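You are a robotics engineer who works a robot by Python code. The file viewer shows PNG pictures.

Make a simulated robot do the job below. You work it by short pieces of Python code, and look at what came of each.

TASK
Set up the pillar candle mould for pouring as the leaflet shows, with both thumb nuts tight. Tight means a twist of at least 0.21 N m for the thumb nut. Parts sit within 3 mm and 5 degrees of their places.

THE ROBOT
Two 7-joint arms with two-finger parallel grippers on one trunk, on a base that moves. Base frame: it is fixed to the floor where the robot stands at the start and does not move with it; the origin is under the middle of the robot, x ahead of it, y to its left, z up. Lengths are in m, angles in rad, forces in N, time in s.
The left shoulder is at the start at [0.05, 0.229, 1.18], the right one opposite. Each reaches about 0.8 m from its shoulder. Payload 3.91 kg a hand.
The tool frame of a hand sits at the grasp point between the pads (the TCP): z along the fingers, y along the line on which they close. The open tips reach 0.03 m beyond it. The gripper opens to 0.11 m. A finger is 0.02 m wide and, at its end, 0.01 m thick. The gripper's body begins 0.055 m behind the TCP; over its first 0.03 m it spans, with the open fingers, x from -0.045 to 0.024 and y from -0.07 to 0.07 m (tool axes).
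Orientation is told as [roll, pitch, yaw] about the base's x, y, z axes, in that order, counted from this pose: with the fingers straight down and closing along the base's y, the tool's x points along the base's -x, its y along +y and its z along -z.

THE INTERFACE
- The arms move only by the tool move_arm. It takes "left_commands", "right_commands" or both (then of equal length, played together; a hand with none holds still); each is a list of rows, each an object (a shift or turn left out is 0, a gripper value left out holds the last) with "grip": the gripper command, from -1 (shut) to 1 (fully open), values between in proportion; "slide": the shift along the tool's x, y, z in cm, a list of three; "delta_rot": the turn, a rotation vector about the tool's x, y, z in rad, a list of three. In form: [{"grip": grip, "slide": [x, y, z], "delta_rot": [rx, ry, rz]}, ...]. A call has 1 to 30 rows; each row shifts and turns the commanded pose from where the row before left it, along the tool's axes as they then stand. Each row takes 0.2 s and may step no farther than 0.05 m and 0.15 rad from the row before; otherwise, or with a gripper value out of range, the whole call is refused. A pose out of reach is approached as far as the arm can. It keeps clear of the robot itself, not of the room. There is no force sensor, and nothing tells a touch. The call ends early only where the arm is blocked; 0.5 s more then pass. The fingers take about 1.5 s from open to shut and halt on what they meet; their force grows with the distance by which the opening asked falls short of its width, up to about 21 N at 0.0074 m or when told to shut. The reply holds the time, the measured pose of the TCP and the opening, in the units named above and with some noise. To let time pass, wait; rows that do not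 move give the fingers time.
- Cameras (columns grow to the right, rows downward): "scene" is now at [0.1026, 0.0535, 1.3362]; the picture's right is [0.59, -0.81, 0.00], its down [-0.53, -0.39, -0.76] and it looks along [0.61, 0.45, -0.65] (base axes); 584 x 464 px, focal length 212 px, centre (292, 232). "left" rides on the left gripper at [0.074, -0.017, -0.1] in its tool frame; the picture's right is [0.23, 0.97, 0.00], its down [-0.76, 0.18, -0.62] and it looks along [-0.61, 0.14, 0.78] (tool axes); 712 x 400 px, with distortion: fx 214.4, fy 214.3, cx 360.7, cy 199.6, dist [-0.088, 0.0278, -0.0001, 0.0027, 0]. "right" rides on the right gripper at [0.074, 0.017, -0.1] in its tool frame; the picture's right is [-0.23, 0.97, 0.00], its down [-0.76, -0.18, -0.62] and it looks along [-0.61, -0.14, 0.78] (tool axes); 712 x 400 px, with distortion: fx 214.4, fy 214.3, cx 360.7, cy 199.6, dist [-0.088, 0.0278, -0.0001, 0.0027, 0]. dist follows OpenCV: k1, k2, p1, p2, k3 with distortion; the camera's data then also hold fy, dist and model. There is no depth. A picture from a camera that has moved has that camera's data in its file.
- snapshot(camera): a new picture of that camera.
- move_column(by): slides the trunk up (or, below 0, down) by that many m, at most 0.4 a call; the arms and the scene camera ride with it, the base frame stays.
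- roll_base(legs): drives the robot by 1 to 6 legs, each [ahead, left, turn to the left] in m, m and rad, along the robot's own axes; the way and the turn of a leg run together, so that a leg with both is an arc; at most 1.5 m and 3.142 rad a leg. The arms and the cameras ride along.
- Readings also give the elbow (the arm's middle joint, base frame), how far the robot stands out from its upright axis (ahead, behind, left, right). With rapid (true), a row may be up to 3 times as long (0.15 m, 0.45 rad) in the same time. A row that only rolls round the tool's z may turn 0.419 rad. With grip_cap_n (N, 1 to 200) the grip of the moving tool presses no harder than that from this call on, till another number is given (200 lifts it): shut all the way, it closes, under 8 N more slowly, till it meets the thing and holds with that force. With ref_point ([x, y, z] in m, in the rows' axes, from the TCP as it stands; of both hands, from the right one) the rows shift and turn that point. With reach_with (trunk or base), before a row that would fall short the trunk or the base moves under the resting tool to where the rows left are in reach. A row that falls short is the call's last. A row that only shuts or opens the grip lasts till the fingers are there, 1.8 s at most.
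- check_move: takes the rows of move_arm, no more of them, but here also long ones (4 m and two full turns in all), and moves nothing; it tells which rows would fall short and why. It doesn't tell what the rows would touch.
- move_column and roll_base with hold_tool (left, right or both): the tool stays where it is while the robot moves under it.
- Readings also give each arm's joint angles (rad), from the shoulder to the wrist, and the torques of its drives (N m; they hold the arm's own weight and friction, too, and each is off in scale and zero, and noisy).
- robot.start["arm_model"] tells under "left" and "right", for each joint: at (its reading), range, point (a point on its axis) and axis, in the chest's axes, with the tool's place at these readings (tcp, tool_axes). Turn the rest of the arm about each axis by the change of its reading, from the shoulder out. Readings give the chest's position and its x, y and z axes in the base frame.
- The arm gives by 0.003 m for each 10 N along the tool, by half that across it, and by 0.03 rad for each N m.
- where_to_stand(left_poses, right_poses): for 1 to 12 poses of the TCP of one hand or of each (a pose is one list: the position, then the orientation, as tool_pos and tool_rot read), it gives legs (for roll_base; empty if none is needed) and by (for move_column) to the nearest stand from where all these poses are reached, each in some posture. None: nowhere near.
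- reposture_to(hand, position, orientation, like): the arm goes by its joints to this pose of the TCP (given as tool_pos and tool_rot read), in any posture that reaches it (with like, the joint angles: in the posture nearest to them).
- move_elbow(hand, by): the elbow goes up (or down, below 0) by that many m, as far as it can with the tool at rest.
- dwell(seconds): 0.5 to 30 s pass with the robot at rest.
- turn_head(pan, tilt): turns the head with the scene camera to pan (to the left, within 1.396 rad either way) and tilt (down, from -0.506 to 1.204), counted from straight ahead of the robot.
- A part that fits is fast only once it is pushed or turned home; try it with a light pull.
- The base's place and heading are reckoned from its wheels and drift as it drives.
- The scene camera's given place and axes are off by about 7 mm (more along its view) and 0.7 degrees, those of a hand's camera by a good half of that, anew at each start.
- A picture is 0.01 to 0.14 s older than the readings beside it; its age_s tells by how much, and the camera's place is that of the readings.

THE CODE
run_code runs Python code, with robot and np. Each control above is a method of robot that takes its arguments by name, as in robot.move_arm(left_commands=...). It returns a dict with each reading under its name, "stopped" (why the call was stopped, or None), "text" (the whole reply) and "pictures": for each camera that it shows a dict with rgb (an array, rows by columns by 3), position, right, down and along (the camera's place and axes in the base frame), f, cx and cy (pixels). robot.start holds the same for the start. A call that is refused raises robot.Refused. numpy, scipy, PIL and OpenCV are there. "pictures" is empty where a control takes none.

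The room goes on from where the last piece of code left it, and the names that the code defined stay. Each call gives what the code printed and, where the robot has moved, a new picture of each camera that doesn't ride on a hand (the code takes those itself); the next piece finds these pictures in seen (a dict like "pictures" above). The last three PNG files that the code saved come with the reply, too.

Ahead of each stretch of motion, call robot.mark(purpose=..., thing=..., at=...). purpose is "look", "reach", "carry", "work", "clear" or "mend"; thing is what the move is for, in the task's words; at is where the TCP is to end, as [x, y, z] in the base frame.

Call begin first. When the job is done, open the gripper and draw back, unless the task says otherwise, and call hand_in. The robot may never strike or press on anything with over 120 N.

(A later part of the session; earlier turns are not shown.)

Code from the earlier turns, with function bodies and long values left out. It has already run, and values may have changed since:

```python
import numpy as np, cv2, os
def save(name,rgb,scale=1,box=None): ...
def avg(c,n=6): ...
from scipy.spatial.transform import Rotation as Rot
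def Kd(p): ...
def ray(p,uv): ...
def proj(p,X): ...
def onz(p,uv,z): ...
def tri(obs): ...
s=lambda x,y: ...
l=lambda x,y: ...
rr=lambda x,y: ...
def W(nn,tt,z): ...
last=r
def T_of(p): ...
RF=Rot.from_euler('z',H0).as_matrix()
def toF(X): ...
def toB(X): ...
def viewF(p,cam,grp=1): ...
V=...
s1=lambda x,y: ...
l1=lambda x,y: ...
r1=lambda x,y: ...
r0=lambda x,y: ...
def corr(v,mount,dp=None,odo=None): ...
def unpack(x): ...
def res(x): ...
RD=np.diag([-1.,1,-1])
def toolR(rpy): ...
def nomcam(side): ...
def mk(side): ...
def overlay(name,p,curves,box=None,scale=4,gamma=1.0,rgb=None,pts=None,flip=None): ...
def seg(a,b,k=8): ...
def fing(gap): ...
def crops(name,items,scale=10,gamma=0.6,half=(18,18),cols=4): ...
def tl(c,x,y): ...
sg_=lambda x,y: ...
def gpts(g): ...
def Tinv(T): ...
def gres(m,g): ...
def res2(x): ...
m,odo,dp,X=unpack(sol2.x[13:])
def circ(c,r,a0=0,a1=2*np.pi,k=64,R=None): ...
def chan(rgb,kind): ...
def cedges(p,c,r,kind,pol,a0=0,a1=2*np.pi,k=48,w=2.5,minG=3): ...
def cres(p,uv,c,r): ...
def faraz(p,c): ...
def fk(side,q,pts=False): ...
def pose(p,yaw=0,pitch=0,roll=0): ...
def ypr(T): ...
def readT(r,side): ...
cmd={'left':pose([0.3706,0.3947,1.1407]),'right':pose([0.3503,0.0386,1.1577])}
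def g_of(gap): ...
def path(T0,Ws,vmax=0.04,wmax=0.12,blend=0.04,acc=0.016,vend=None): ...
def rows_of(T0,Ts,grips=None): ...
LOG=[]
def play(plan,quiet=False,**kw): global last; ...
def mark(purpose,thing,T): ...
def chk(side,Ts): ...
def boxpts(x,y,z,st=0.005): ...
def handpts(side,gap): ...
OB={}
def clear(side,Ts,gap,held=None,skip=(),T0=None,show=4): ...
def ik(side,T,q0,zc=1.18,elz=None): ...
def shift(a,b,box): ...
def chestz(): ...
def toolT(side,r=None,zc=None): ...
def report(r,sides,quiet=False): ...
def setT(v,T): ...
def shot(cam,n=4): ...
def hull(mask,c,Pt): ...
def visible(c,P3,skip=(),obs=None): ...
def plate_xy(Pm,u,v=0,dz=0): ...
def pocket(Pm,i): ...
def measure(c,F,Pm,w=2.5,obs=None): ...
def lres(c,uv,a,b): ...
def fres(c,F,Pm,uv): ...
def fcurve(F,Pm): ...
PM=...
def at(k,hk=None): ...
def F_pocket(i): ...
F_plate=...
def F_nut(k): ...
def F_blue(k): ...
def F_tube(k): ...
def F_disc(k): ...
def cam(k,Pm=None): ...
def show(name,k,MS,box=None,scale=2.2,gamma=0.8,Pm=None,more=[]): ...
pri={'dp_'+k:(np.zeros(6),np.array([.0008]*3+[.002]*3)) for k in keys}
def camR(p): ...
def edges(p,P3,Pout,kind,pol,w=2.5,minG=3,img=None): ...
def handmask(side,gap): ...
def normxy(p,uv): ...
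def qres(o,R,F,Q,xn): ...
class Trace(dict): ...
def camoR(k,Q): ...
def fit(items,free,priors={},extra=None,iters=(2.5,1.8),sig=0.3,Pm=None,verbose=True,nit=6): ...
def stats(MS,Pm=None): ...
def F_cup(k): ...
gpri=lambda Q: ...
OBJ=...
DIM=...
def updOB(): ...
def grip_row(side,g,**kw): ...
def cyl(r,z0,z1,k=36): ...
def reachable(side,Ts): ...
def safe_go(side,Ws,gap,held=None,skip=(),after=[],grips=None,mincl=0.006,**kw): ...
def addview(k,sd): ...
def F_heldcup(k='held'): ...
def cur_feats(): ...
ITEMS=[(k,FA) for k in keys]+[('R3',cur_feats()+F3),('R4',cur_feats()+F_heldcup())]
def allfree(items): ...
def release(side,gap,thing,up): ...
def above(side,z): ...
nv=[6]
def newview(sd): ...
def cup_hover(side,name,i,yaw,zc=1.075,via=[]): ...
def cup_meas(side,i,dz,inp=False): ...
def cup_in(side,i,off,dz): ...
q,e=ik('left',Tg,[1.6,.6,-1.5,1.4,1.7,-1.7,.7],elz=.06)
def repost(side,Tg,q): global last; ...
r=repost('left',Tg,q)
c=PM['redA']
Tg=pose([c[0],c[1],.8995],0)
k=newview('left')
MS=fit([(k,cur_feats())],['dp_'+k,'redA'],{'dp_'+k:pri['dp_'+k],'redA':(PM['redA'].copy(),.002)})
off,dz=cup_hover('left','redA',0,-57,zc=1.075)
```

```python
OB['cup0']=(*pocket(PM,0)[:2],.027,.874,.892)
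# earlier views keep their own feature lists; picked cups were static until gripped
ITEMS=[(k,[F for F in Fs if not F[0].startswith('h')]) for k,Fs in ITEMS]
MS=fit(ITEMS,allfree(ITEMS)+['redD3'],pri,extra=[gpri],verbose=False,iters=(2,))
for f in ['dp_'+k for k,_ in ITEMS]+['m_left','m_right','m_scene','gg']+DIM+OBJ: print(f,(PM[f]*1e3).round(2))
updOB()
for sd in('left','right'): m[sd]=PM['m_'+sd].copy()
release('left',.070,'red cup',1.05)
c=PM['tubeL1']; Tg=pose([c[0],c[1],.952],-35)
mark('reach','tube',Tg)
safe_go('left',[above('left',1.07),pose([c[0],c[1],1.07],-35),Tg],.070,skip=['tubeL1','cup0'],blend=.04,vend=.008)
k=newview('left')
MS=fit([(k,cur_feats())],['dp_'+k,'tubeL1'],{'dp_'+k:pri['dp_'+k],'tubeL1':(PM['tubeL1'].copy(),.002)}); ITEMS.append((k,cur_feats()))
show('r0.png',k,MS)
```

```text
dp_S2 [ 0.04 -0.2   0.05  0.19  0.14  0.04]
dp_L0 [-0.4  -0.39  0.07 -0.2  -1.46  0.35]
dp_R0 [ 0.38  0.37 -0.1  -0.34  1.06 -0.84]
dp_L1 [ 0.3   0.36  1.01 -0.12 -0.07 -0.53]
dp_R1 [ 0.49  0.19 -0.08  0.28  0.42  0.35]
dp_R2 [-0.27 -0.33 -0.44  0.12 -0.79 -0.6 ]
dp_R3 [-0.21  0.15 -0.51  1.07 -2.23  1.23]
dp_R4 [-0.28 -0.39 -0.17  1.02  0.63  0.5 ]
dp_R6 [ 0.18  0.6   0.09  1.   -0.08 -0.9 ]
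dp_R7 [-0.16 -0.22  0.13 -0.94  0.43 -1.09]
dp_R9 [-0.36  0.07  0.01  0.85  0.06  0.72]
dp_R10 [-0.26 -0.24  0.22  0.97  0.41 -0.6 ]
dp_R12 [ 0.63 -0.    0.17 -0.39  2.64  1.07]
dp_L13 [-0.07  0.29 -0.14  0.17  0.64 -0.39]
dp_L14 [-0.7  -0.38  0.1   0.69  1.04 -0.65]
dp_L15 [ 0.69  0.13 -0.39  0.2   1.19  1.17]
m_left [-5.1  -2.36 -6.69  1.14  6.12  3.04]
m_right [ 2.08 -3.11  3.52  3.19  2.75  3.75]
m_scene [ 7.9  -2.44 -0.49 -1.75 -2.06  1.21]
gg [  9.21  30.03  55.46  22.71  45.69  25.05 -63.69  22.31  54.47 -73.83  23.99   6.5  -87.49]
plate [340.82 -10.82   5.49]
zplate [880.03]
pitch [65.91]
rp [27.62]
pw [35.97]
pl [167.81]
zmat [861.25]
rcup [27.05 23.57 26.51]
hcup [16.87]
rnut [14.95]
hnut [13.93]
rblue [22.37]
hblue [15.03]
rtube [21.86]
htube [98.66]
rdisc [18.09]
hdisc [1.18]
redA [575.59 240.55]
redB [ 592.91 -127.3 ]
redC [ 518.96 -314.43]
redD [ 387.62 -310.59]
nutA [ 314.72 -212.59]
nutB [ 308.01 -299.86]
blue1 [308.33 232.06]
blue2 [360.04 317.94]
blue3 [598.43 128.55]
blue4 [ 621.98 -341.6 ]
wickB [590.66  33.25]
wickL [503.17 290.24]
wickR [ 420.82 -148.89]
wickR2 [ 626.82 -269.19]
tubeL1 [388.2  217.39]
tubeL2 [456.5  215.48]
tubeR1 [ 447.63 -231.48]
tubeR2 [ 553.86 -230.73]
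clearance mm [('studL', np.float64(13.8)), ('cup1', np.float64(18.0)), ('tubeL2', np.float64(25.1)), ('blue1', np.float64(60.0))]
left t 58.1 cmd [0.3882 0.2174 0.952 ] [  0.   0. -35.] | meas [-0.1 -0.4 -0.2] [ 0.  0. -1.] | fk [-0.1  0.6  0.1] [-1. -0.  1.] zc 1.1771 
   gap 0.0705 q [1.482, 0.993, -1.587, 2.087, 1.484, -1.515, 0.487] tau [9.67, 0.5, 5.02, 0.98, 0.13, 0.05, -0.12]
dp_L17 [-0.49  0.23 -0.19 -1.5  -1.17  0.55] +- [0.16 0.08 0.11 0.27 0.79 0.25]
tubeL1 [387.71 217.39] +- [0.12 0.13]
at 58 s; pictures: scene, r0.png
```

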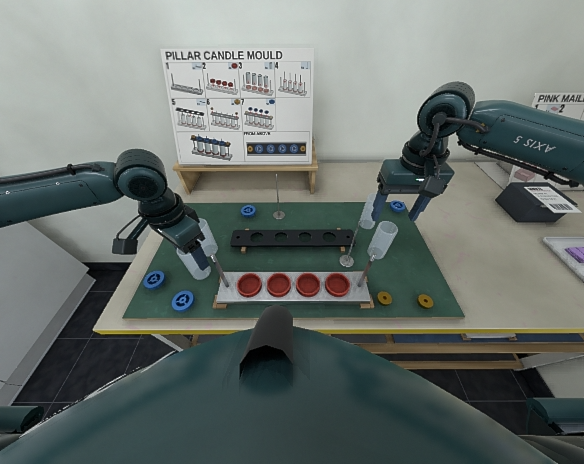

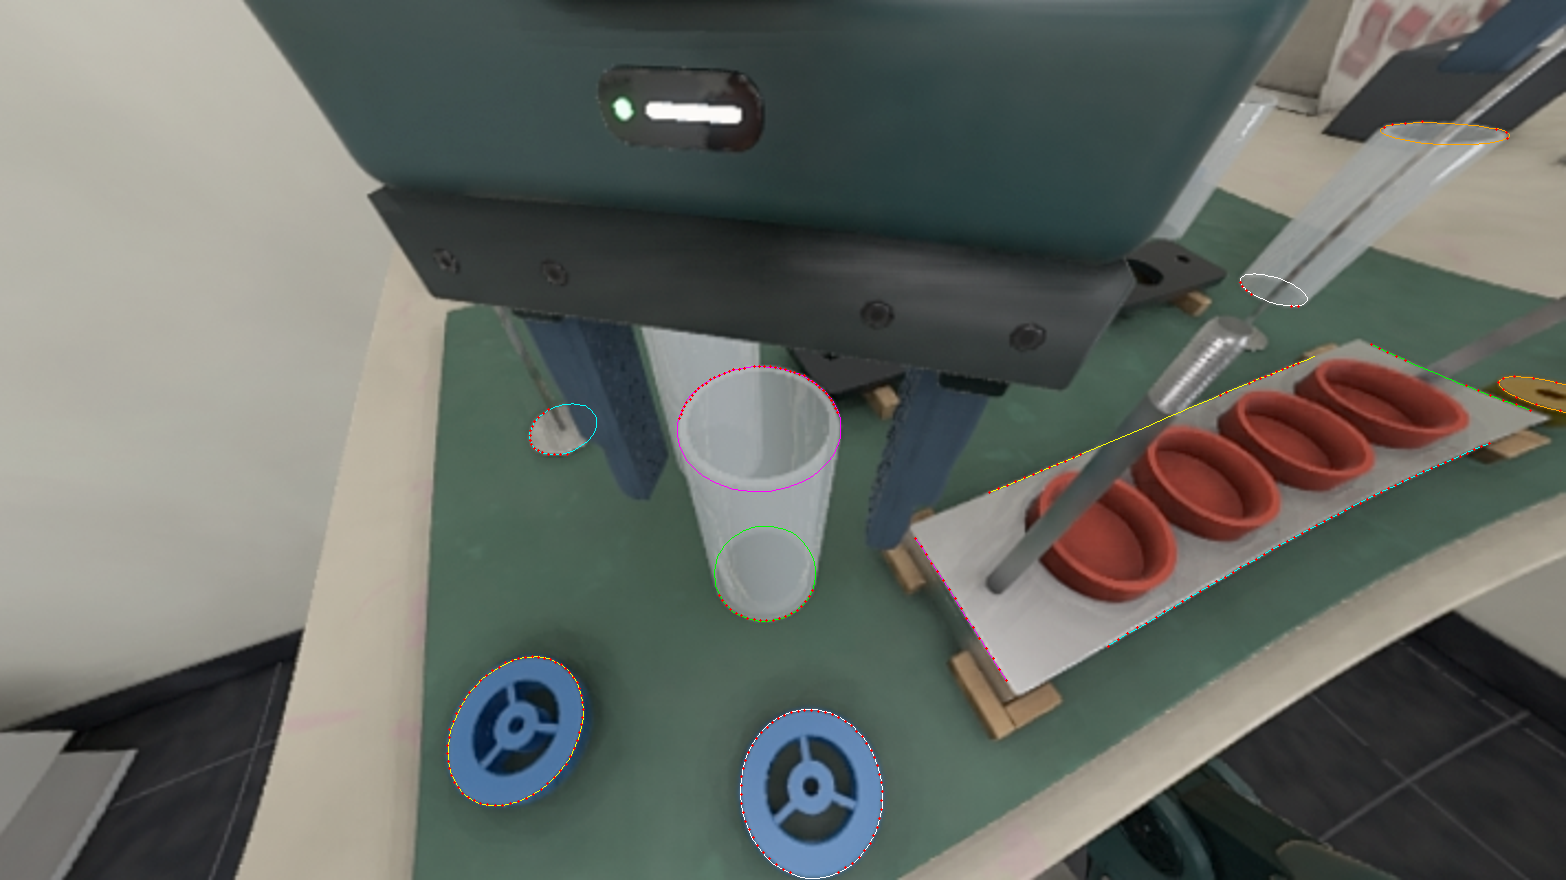

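```python
for i in range(4): PM['c%d'%i]=pocket(PM,i)+[0,0,-.0058]
PM['floor']=np.array([.003]); PM['rfloor']=np.array([.0225])
def F_seat(i,floor=False):
    k='c%d'%i; sk=('cup%d'%i,)
    o=[(k+'top','c',lambda Q:(Q[k]+[0,0,Q['hcup'][0]],Q['rcup'][0]),'far','red',-1,sk),(k+'in','c',lambda Q:(Q[k]+[0,0,Q['hcup'][0]],Q['rcup'][1]),'nearw','gray',1,sk)]
    if floor: o.append((k+'fl','c',lambda Q:(Q[k]+[0,0,Q['floor'][0]],Q['rfloor'][0]),'far','gray',1,sk,1.5))
    return o
its=[('L17',sum([F_seat(i) for i in range(4)],[])),('R7',F_seat(3)),('R8',F_seat(3)),('R10',F_seat(2)+F_seat(3)),('R11',F_seat(2)+F_seat(3))]
MS=fit(its,['c0','c1','c2','c3'],{'c%d'%i:(PM['c%d'%i].copy(),np.array([.002,.002,.0007])) for i in range(4)})
for i in range(4): print((PM['c%d'%i]-pocket(PM,i))*1e3)
fl=lambda i,h,r_:circ(PM['c%d'%i]+[0,0,h],r_)
show('r0.png','L17',MS,(460,155,680,285),7,0.7,more=[fl(1,.004,.0225),fl(2,.004,.0225)])
overlay('r1.png',cam('R7'),[fl(3,.004,.0225)],(375,240,500,360),10,0.7)
overlay('r2.png',cam('L17'),[],(500,165,680,255),8,0.7)
```

```text
c0 [339.88  87.82 875.19] +- [0.1  0.44 0.43]
c1 [340.72  21.67 875.41] +- [0.11 0.66 0.47]
c2 [340.59 -44.24 875.29] +- [0.06 0.06 0.09]
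c3 [ 340.75 -109.99  875.32] +- [0.05 0.05 0.08]
[-0.3981 -0.2257 -4.8476]
[ 0.0827 -0.4686 -4.6285]
[-0.4085 -0.4597 -4.7432]
[-0.6071 -0.3024 -4.7152]
at 58 s; pictures: r0.png, r1.png, r2.png
```

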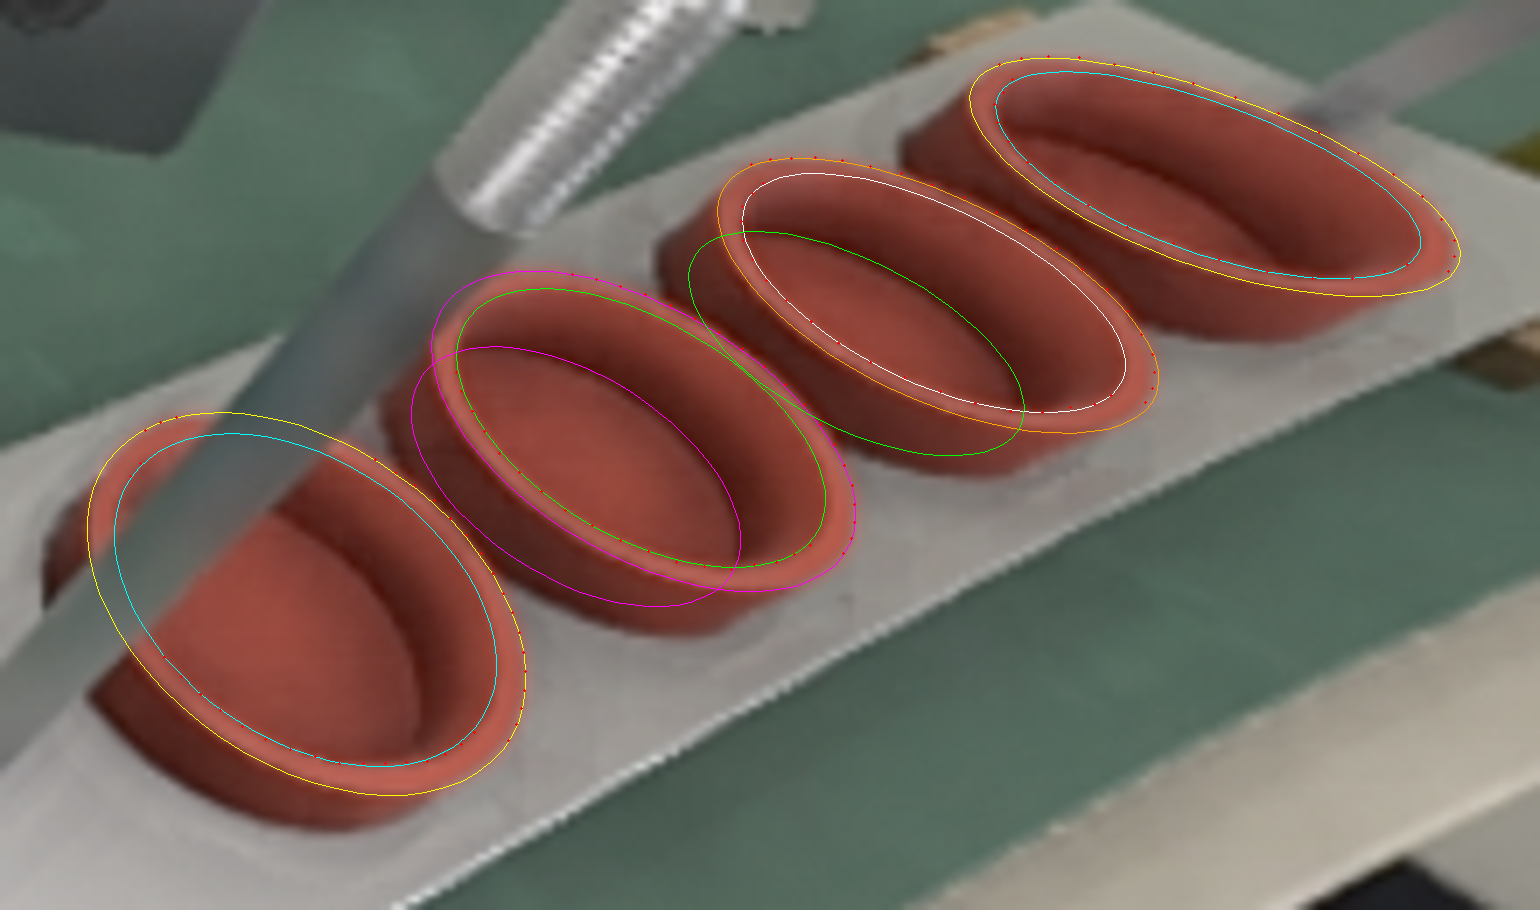

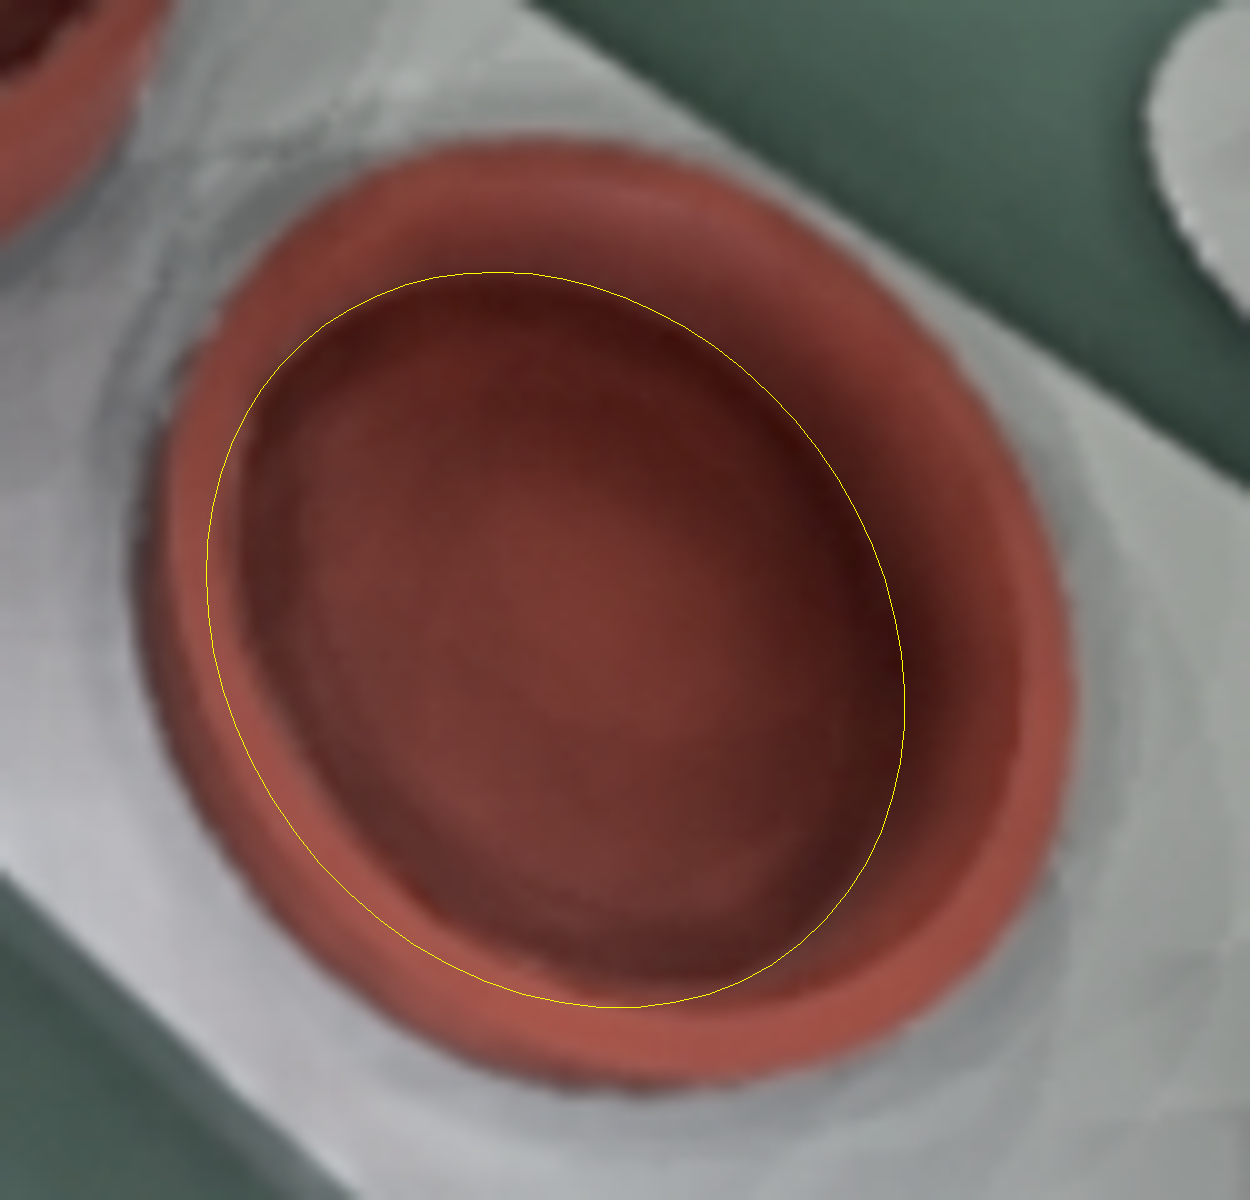

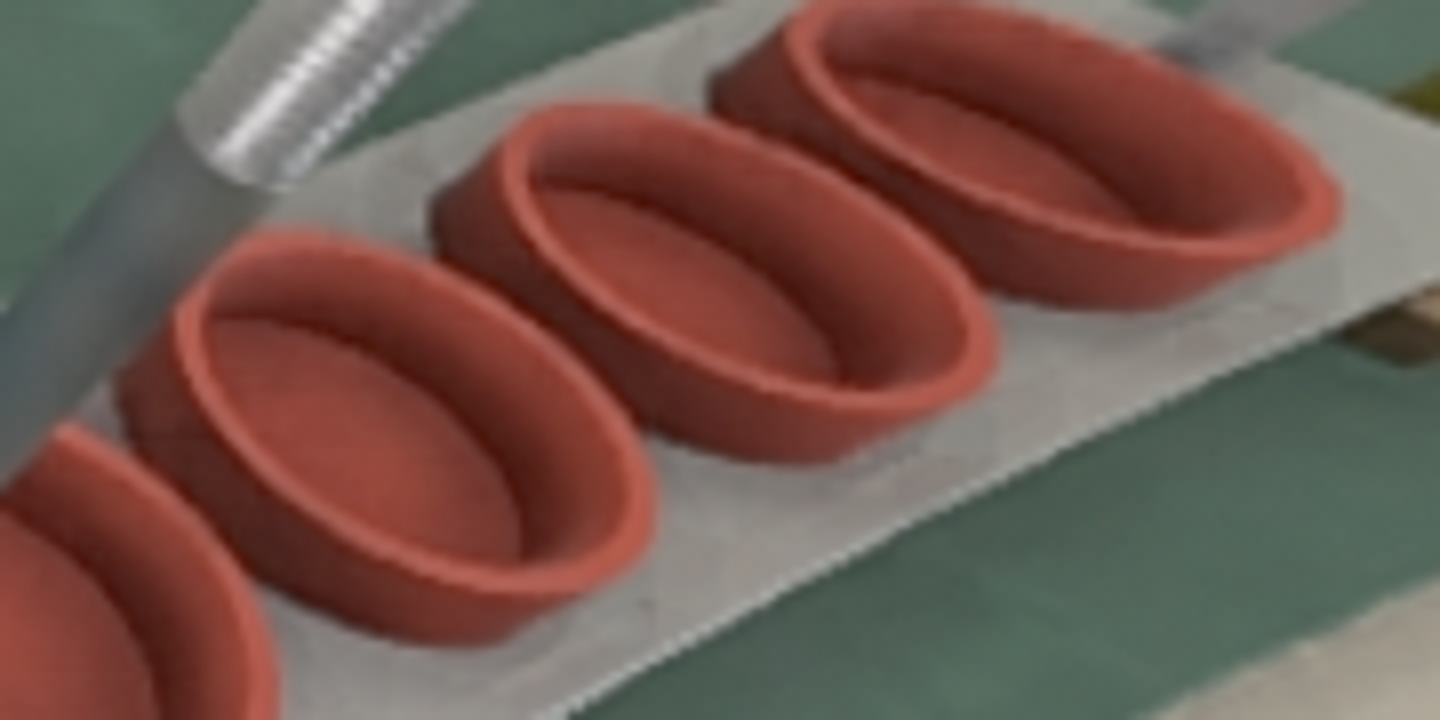

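```python
PM['hb']=np.zeros(3);PM['ht']=np.zeros(2)
F_ht=[('htt','c',lambda Q:(np.array([*Q['ht'],Q['hb'][2]+Q['htube'][0]]),Q['rtube'][0]),'far','gray',-1,('held',),6),('htb','c',lambda Q:(Q['hb'],Q['rtube'][0]),'near','b',-1,('held',),6)]
def F_seat2(i):
    k='c%d'%i; sk=('cup%d'%i,); return F_seat(i)
def cur_feats():
    FA=[F_pocket(i) for i in range(4) if ('cup%d'%i) not in OB]+F_plate
    for k in OBJ:
        if k in OB: FA+={'red':F_cup,'nut':F_nut,'blu':F_blue,'tub':F_tube,'wic':F_disc}[k[:3]](k)
    for i in range(4):
        if 'cup%d'%i in OB: FA+=F_seat(i)
    return FA
def tube_meas(side,i,dz,inp=False,box=(220,130,490,340)):
    k=newview(side); T=V[k]['Tfk']; PM['hb']=T[:3,3]+T[:3,2]*dz; PM['ht']=T[:2,3].copy(); V[k]['OB']['held']=(*PM['hb'][:2],.022,PM['hb'][2],PM['hb'][2]+.099)
    Fs=cur_feats()+(F_ht[:1] if inp else F_ht)
    if inp: Fs=[F for F in Fs if F[0]!='c%din'%i]
    MS=fit([(k,Fs)],['dp_'+k,'hb','ht'],{'dp_'+k:pri['dp_'+k],'hb':(PM['hb'].copy(),np.array([.005,.005,.003 if inp else .0004]))},iters=(3,1.8))
    off=PM['c%d'%i]+[0,0,.004]-PM['hb']; print('offset bottom mm',off*1e3,'top',(PM['c%d'%i][:2]-PM['ht'])*1e3); show('r.png',k,MS,box,5.4,0.8); return off,dz
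def tube_hover(side,name,i,yaw,via,zc=1.02):
    r=grip_row(side,-1); assert 0.039<r[side+'_finger_gap']<0.046
    dz=toolT(side)[2,3]-PM['zmat'][0]; del OB[name]; p=PM['c%d'%i]; y0=ypr(cmd[side])[2]
    mark('carry','tube',pose([p[0],p[1],p[2]+.004+dz]))
    safe_go(side,[above(side,zc)]+[pose([*v,zc],(yaw+y0)/2) for v in via]+[pose([p[0],p[1],zc],yaw),pose([p[0],p[1],p[2]+.017+dz+.010],yaw)],.044,cyl(.022,dz-.099,dz),blend=.035,vend=.008)
    return tube_meas(side,i,dz)
off,dz=tube_hover('left','tubeL1',1,-45,[(.405,.12)],zc=1.03)
```

```text
left t 59.4 cmd [0.3882 0.2174 0.952 ] [  0.   0. -35.] | meas [ 0.2 -0.9 -0.1] [-1. -2. -1.] | fk [0.2 0.1 0.1] [-0. -2.  1.] zc 1.1771 
   gap 0.043 q [1.482, 0.991, -1.587, 2.087, 1.482, -1.515, 0.489] tau [9.56, 0.42, 5.2, 1.37, 0.23, -0.02, -0.1]
clearance mm [('cup1', np.float64(10.4)), ('cup2', np.float64(19.4)), ('cup0', np.float64(20.3)), ('tubeL2', np.float64(24.1))]
left t 62.0 cmd [0.3407 0.0217 0.9933] [  0.   0. -45.] | meas [ 0.2  0.3 -0.3] [5. 1. 2.] | fk [-0.2  0.3 -0.8] [ 4. -1.  2.] zc 1.1803 
   gap 0.043 q [1.56, 0.375, -1.553, 2.025, 1.567, -1.592, 0.866] tau [11.64, -0.01, 5.78, 1.1, 0.22, -0.08, -0.04]
dp_L18 [ 0.4   0.22 -0.44 -2.44  0.97  0.99] +- [0.17 0.14 0.12 0.43 0.79 0.28]
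hb [340.59  22.12 901.56] +- [0.18 0.18 0.39]
ht [340.76  22.21] +- [0.42 0.29]
offset bottom mm [  0.1299  -0.4509 -22.1518] top [-0.0462 -0.5459]
at 62 s; pictures: scene, r.png
```

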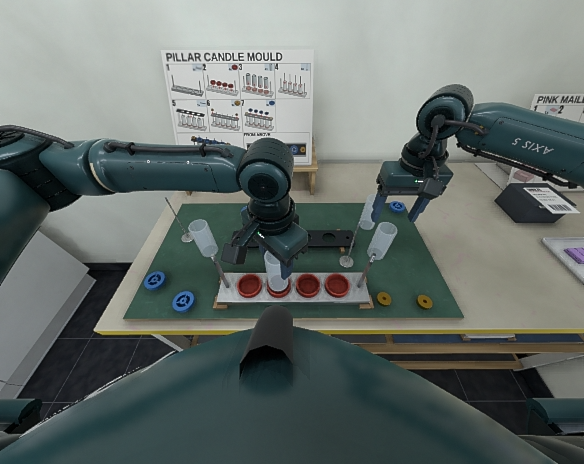

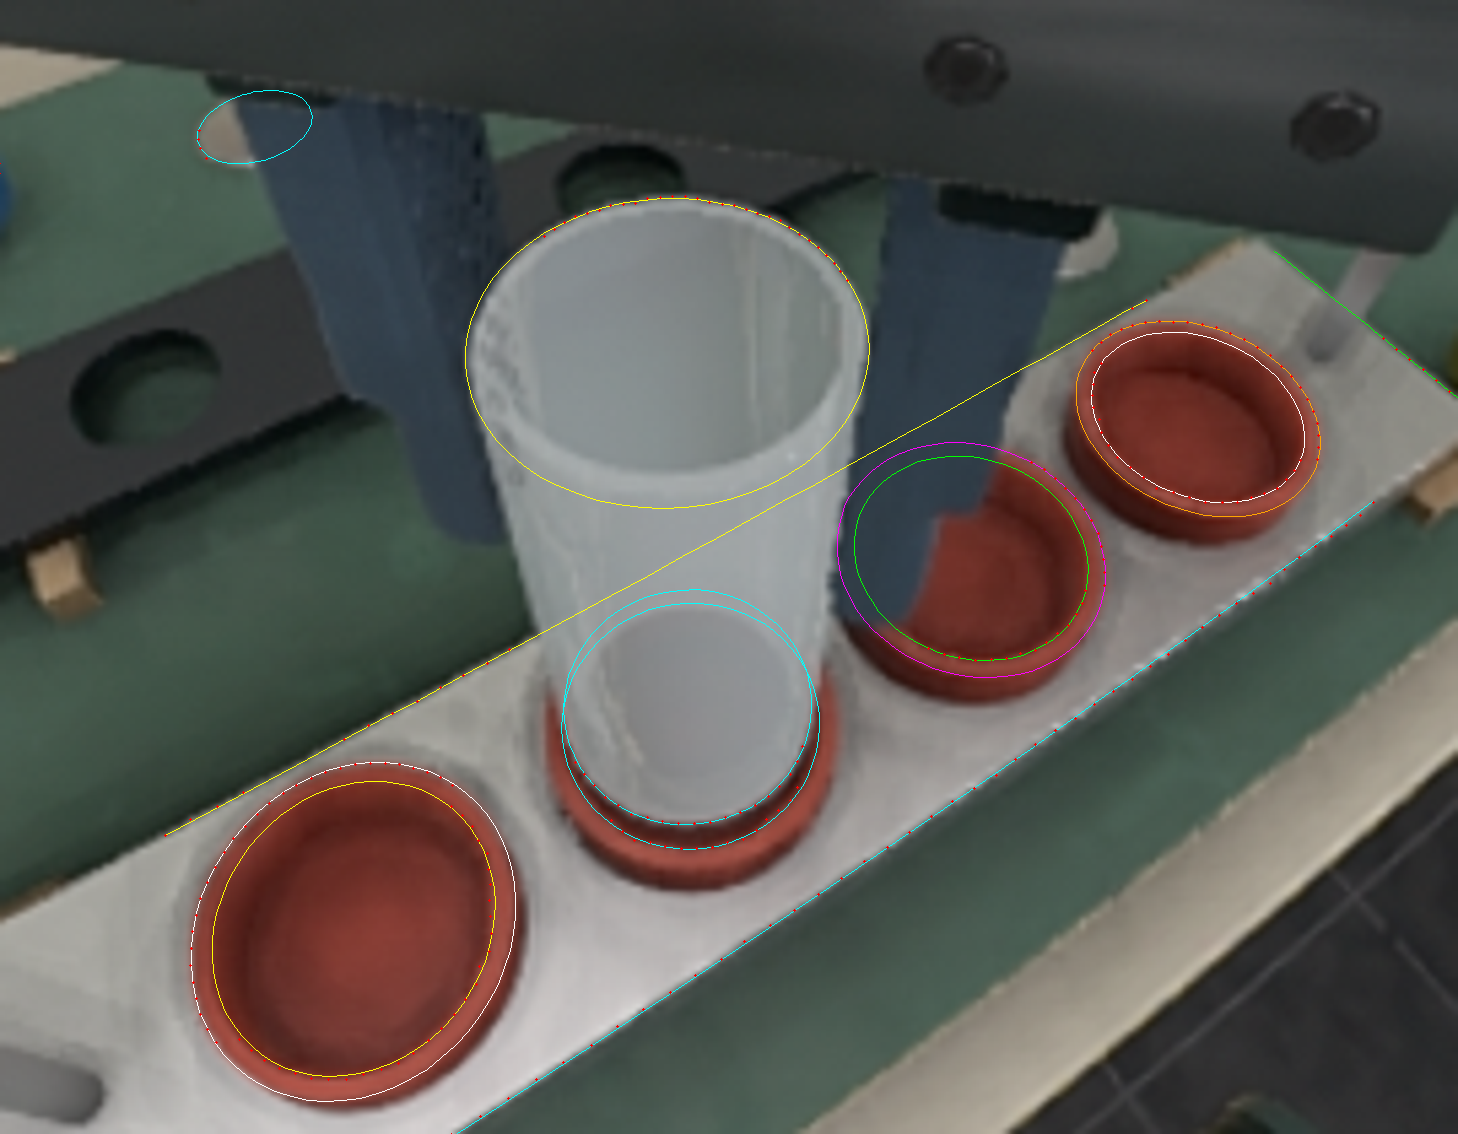

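```python
def tube_in(side,i,off,dz,over=.001):
    T1=cmd[side].copy(); T1[:3,3]+=[off[0],off[1],off[2]+.016]; T2=T1.copy(); T2[2,3]=cmd[side][2,3]+off[2]-over
    play({side:(path(cmd[side],[T1,T2],vmax=.006,acc=.005,vend=.003,blend=.002),None)})
    return tube_meas(side,i,dz,True)
tube_in('left',1,off,dz)
```

```text
left t 63.3 cmd [0.3408 0.0212 0.9701] [  0.   0. -45.] | meas [0.5 0.6 0.4] [ 4. -1.  2.] | fk [0.4 0.4 0.1] [ 3. -2.  1.] zc 1.1803 
   gap 0.043 q [1.52, 0.375, -1.588, 2.021, 1.511, -1.562, 0.862] tau [11.03, -0.6, 5.45, 1.12, 0.21, -0.04, -0.06]
dp_L19 [ 0.22  0.43 -0.17 -0.31  0.69  2.44] +- [0.16 0.16 0.13 0.53 0.83 0.39]
hb [341.39  21.89 878.32] +- [4.98 4.98 1.84]
ht [342.5   21.68] +- [1.73 1.13]
offset bottom mm [-0.6751 -0.2264  1.0885] top [-1.7781 -0.0178]
at 63 s; pictures: scene, r.png
```

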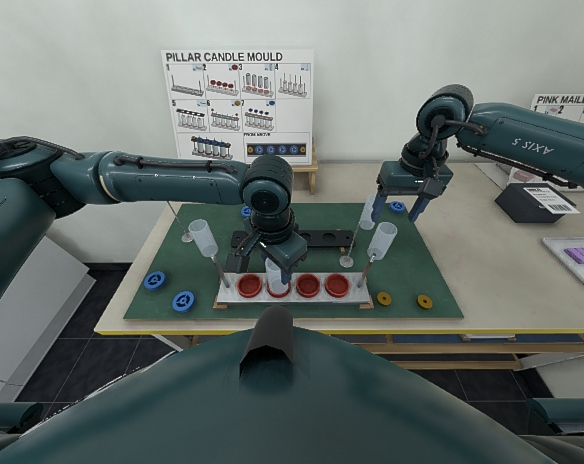

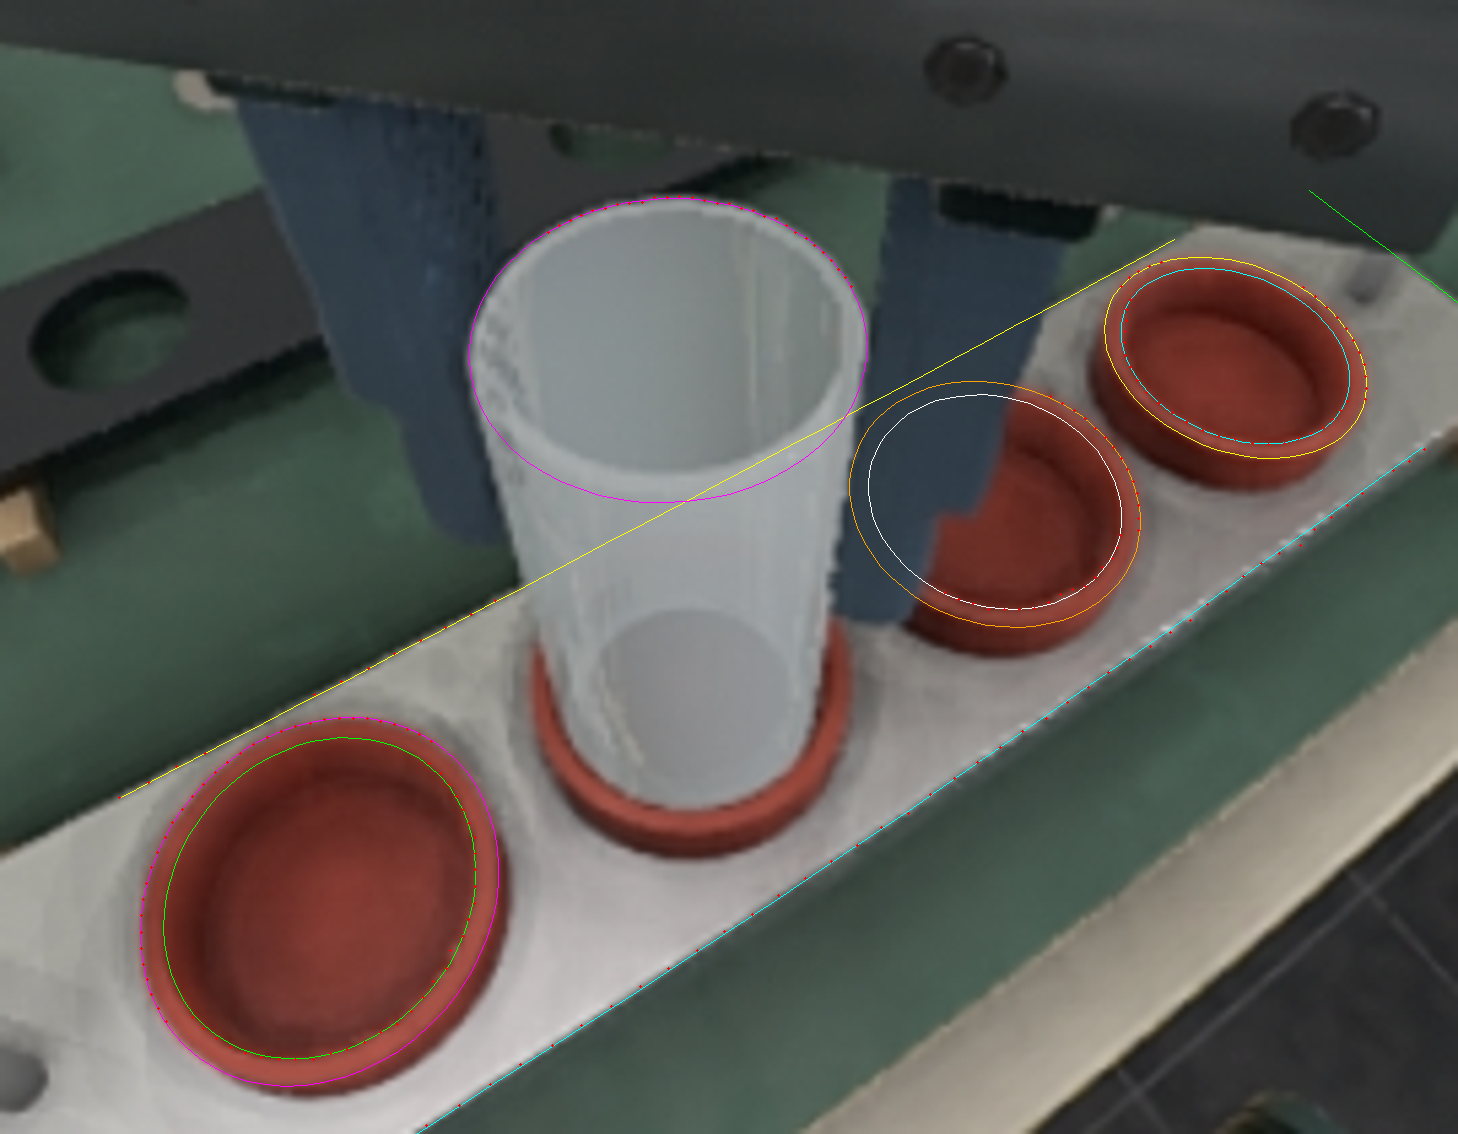

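```python
def nudge(side,d,n=2,**kw):
    T=cmd[side].copy(); Ts=[]
    for j in range(n):
        T=T.copy();T[:3,3]+=np.array(d)/n;Ts.append(T)
    return play({side:(Ts,None)},**kw)
mark('work','tube',cmd['left'][:3,3]-[0,0,.0025])
z0=toolT('left')[2,3]; nudge('left',[0,0,-.0025]); print('went down mm',(z0-toolT('left')[2,3])*1e3)
k=newview('left'); V[k]['OB']['held']=(*PM['c1'][:2],.022,.879,.979)
MS=fit([(k,[F for F in cur_feats() if F[0]!='c1in'])],['dp_'+k],{'dp_'+k:(0,np.array([.002]*3+[.002]*3))})
print(shift(V['L19']['rgb'],V[k]['rgb'],(330,185,400,245)))
```

```text
left t 64.0 cmd [0.3408 0.0212 0.9676] [  0.   0. -45.] | meas [0.5 0.3 2.8] [ 5. -2.  2.] | fk [0.6 0.9 2.1] [ 7. -1.  2.] zc 1.1804 
   gap 0.043 q [1.52, 0.374, -1.59, 2.019, 1.511, -1.564, 0.862] tau [9.41, -0.43, 4.33, 1.02, 0.07, 0.13, -0.13]
went down mm 0.5175728628639131
dp_L20 [-0.17 -0.14  0.04 -1.99 -0.51  1.69] +- [0.17 0.17 0.13 0.54 0.87 0.4 ]
[0.   0.01]
at 64 s; pictures: scene
```

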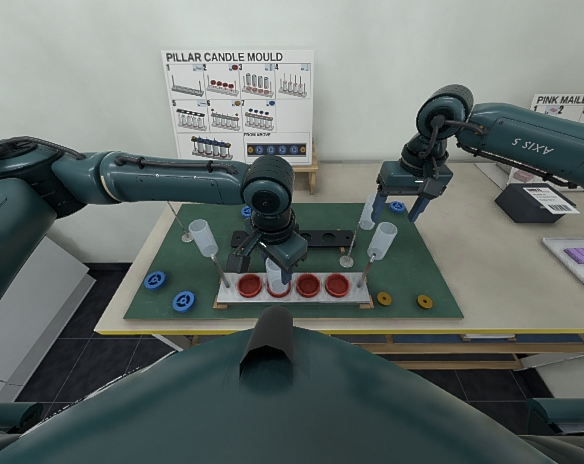

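```python
OB['t1']=(*PM['c1'][:2],.022,.879,.979)
def tube_reach(side,name,yaw,skip,zc=1.06,gap=.064):
    c=PM[name]; Tg=pose([c[0],c[1],.952],yaw)
    mark('reach','tube',Tg)
    Ws=[above(side,zc),pose([c[0],c[1],zc],yaw),Tg] if np.linalg.norm(cmd[side][:2,3]-c)>.01 else [Tg]
    safe_go(side,Ws,gap,skip=[name]+skip,blend=.035,vend=.008)
    k=newview(side)
    MS=fit([(k,cur_feats())],['dp_'+k,name],{'dp_'+k:pri['dp_'+k],name:(PM[name].copy(),.002)}); ITEMS.append((k,cur_feats()))
    show('r0.png',k,MS); e=PM[name]-V[k]['Tfk'][:2,3]-PM['dp_'+k][:2]; print('tube - tcp',e*1e3); assert np.linalg.norm(e)<.003
release('left',.062,'tube',1.05)
tube_reach('left','tubeL2',-35,['t1'],gap=.062)
off,dz=tube_hover('left','tubeL2',0,-45,[(.40,.10)],zc=1.03)
```

```text
clearance mm [('wickL', np.float64(30.0)), ('studL', np.float64(46.9)), ('cup1', np.float64(50.9)), ('cup2', np.float64(51.5))]
left t 67.9 cmd [0.4565 0.2155 0.952 ] [  0.   0. -35.] | meas [ 0.8 -0.2 -0.9] [ 1.  1. -1.] | fk [ 1.2  0.3 -0.3] [ 2. -1. -1.] zc 1.1789 
   gap 0.0617 q [1.461, 0.852, -1.546, 1.798, 1.485, -1.532, 0.335] tau [11.88, 0.33, 5.7, 1.49, 0.24, -0.12, -0.04]
dp_L21 [-0.9   0.43 -0.25 -1.97 -0.3  -0.24] +- [0.2  0.1  0.11 0.35 0.78 0.36]
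tubeL2 [456.32 215.8 ] +- [0.15 0.13]
tube - tcp [-0.4983 -0.4577]
left t 69.1 cmd [0.4565 0.2155 0.952 ] [  0.   0. -35.] | meas [ 0.9 -0.2 -0.8] [ 1.  1. -1.] | fk [ 0.9  0.1 -0.3] [ 1.  0. -1.] zc 1.1789 
   gap 0.0429 q [1.461, 0.852, -1.546, 1.798, 1.487, -1.532, 0.335] tau [11.67, -0.01, 5.6, 1.31, 0.19, -0.06, -0.08]
clearance mm [('cup0', np.float64(10.2)), ('t1', np.float64(16.9)), ('cup1', np.float64(19.6)), ('studL', np.float64(20.3))]
left t 71.6 cmd [0.3399 0.0878 0.9926] [  0.   0. -45.] | meas [-0.5  0.3  0.5] [ 0. -3.  0.] | fk [ 0.1  0.1 -0.1] [ 1. -5.  1.] zc 1.1783 
   gap 0.0429 q [1.55, 0.607, -1.534, 2.162, 1.566, -1.602, 0.77] tau [10.41, -0.34, 5.16, 1.33, 0.16, -0.04, -0.09]
dp_L22 [-0.02  0.57 -0.54 -2.32 -0.83  2.01] +- [0.18 0.15 0.13 0.43 0.81 0.28]
hb [340.17  88.62 902.07] +- [0.18 0.19 0.39]
ht [339.69  89.06] +- [0.42 0.3 ]
offset bottom mm [ -0.2905  -0.8015 -22.8858] top [ 0.1856 -1.2362]
at 72 s; pictures: scene, r0.png, r.png
```

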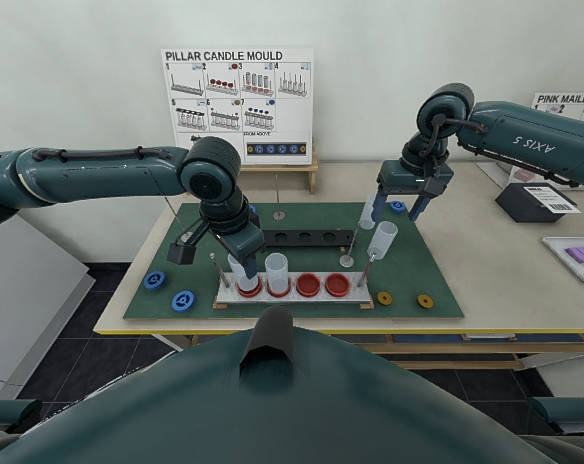

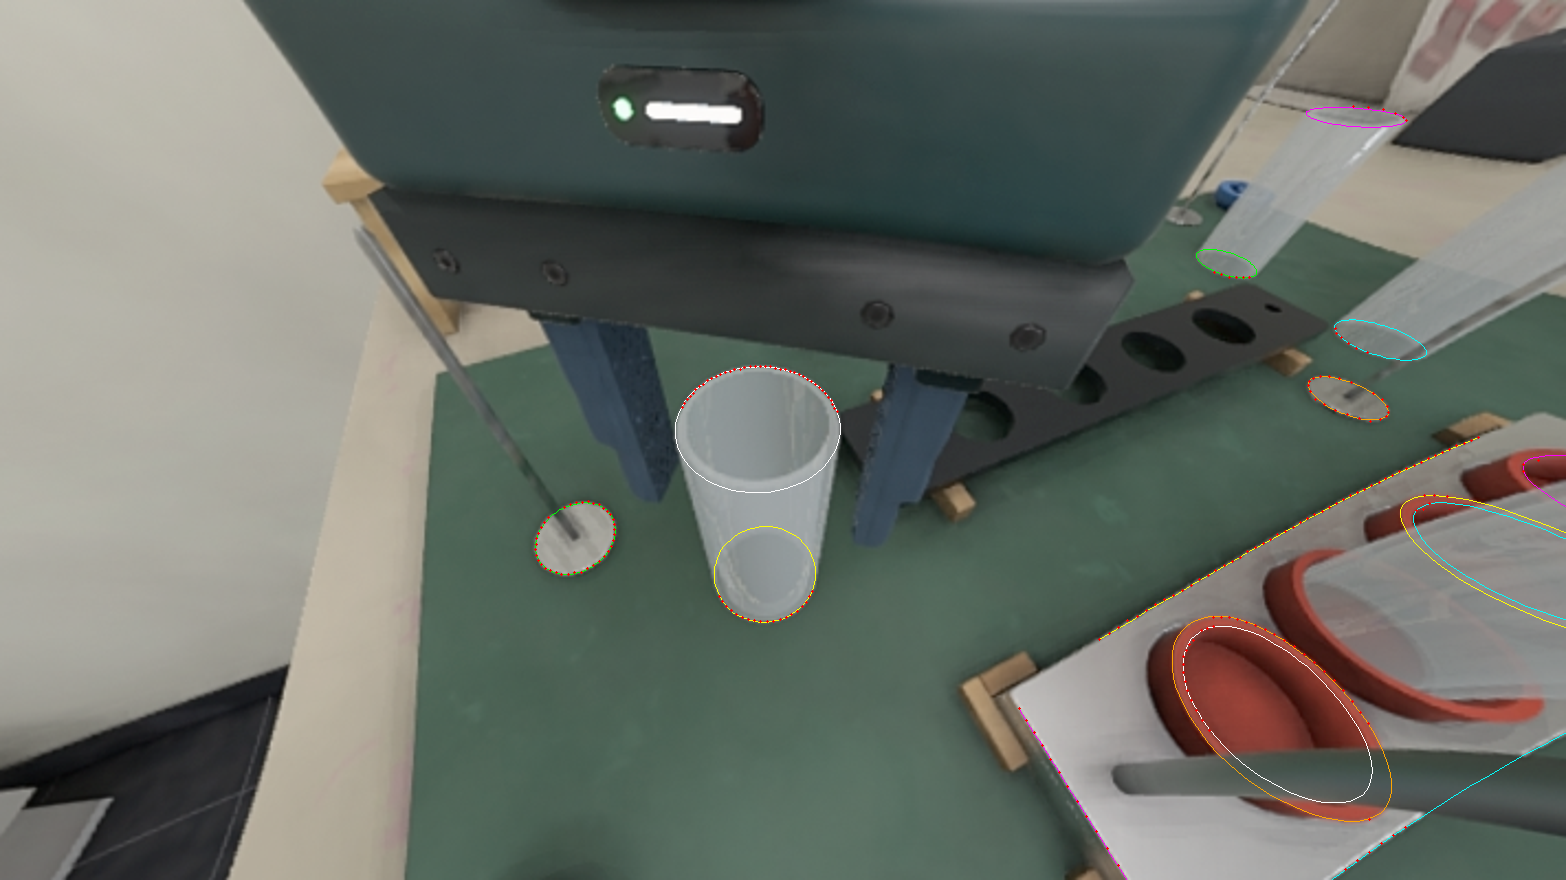

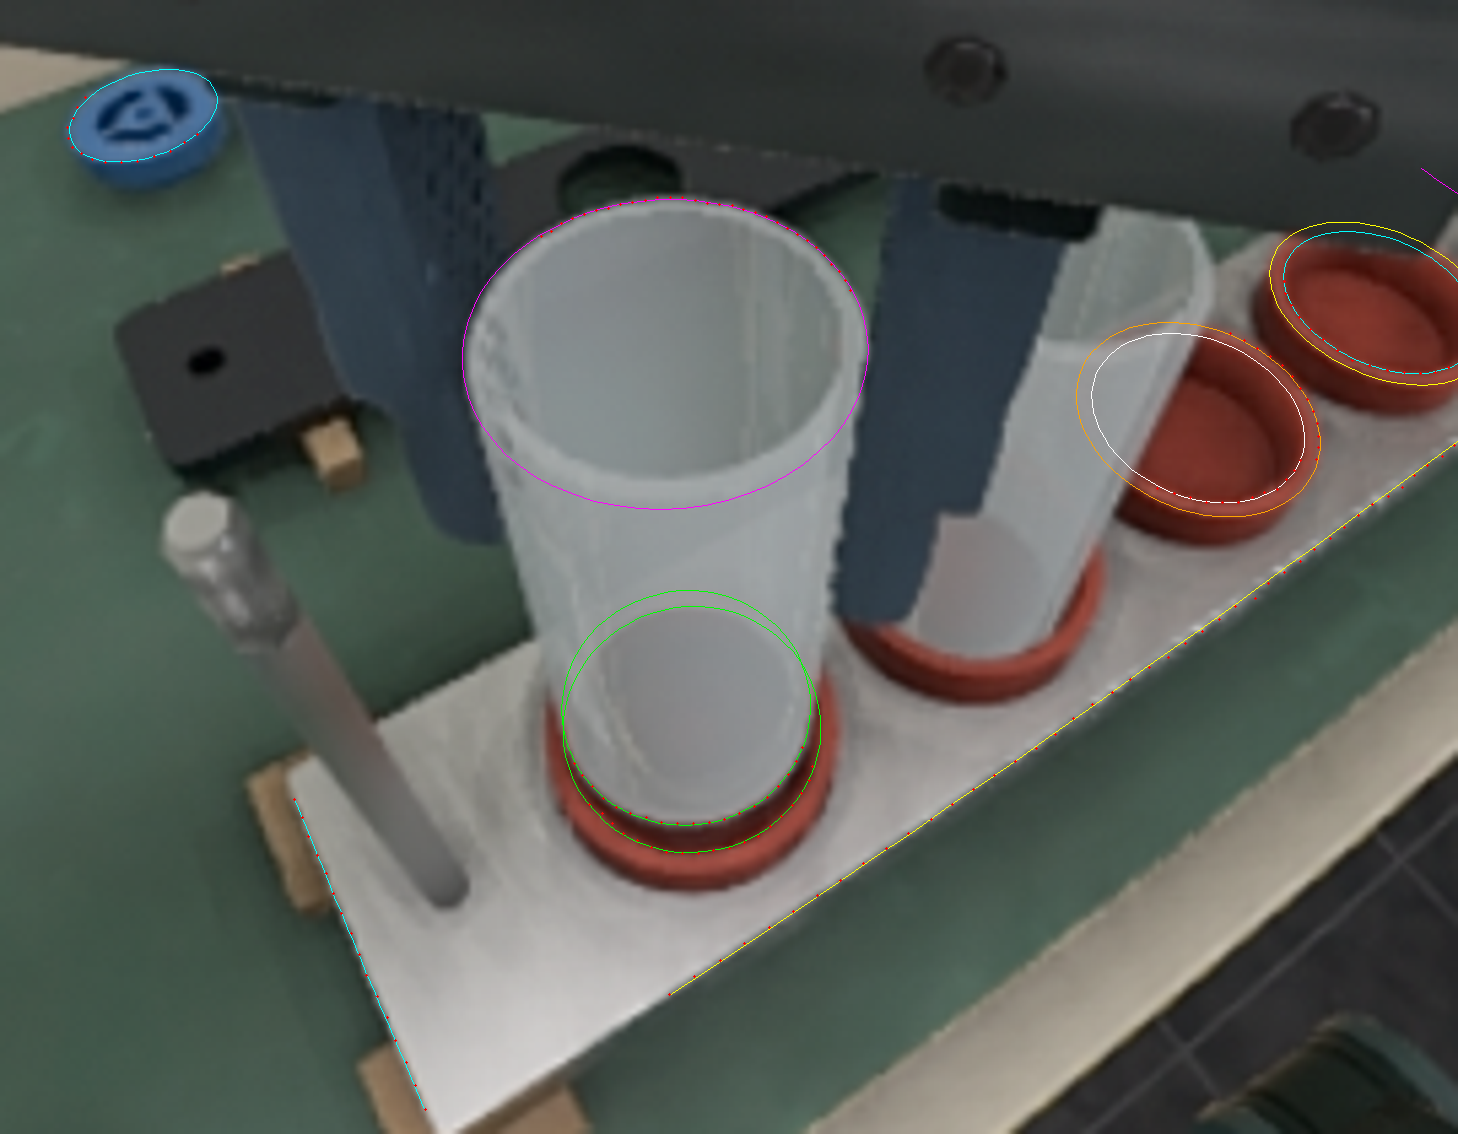

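```python
def tube_in(side,i,off,dz,over=.0025):
    k0=side[0].upper()+str(nv[0]); z0=toolT(side)[2,3]
    T1=cmd[side].copy(); T1[:3,3]+=[off[0],off[1],off[2]+.016]; T2=T1.copy(); T2[2,3]=cmd[side][2,3]+off[2]-over
    play({side:(path(cmd[side],[T1,T2],vmax=.006,acc=.005,vend=.003,blend=.002),None)})
    k=newview(side); V[k]['OB']['held']=(*PM['c%d'%i][:2],.022,.879,.979)
    MS=fit([(k,[F for F in cur_feats() if F[0]!='c%din'%i])],['dp_'+k],{'dp_'+k:pri['dp_'+k]})
    down=z0-toolT(side)[2,3]; print('down mm',down*1e3,'wanted',-off[2]*1e3,'slip px',shift(V[k0]['rgb'],V[k]['rgb'],(335,190,385,245)))
    show('r.png',k,MS,(220,130,490,340),4,0.8); return abs(down+off[2])<.0012
print(tube_in('left',0,off,dz))
```

```text
left t 72.8 cmd [0.3396 0.087  0.9673] [  0.   0. -45.] | meas [-0.4  1.5  2.2] [ 0. -3.  0.] | fk [0.4 0.7 2.3] [ 2. -4.  3.] zc 1.1785 
   gap 0.0429 q [1.504, 0.606, -1.569, 2.159, 1.501, -1.573, 0.77] tau [8.46, -0.91, 3.19, 0.98, 0.01, 0.15, -0.07]
dp_L23 [-0.24  0.44 -0.33 -3.13  0.6   0.58] +- [0.19 0.14 0.13 0.41 0.99 0.26]
down mm 23.017481050351396 wanted 22.885809678397816 slip px [-0.22 -0.07]
True
at 73 s; pictures: scene, r.png
```

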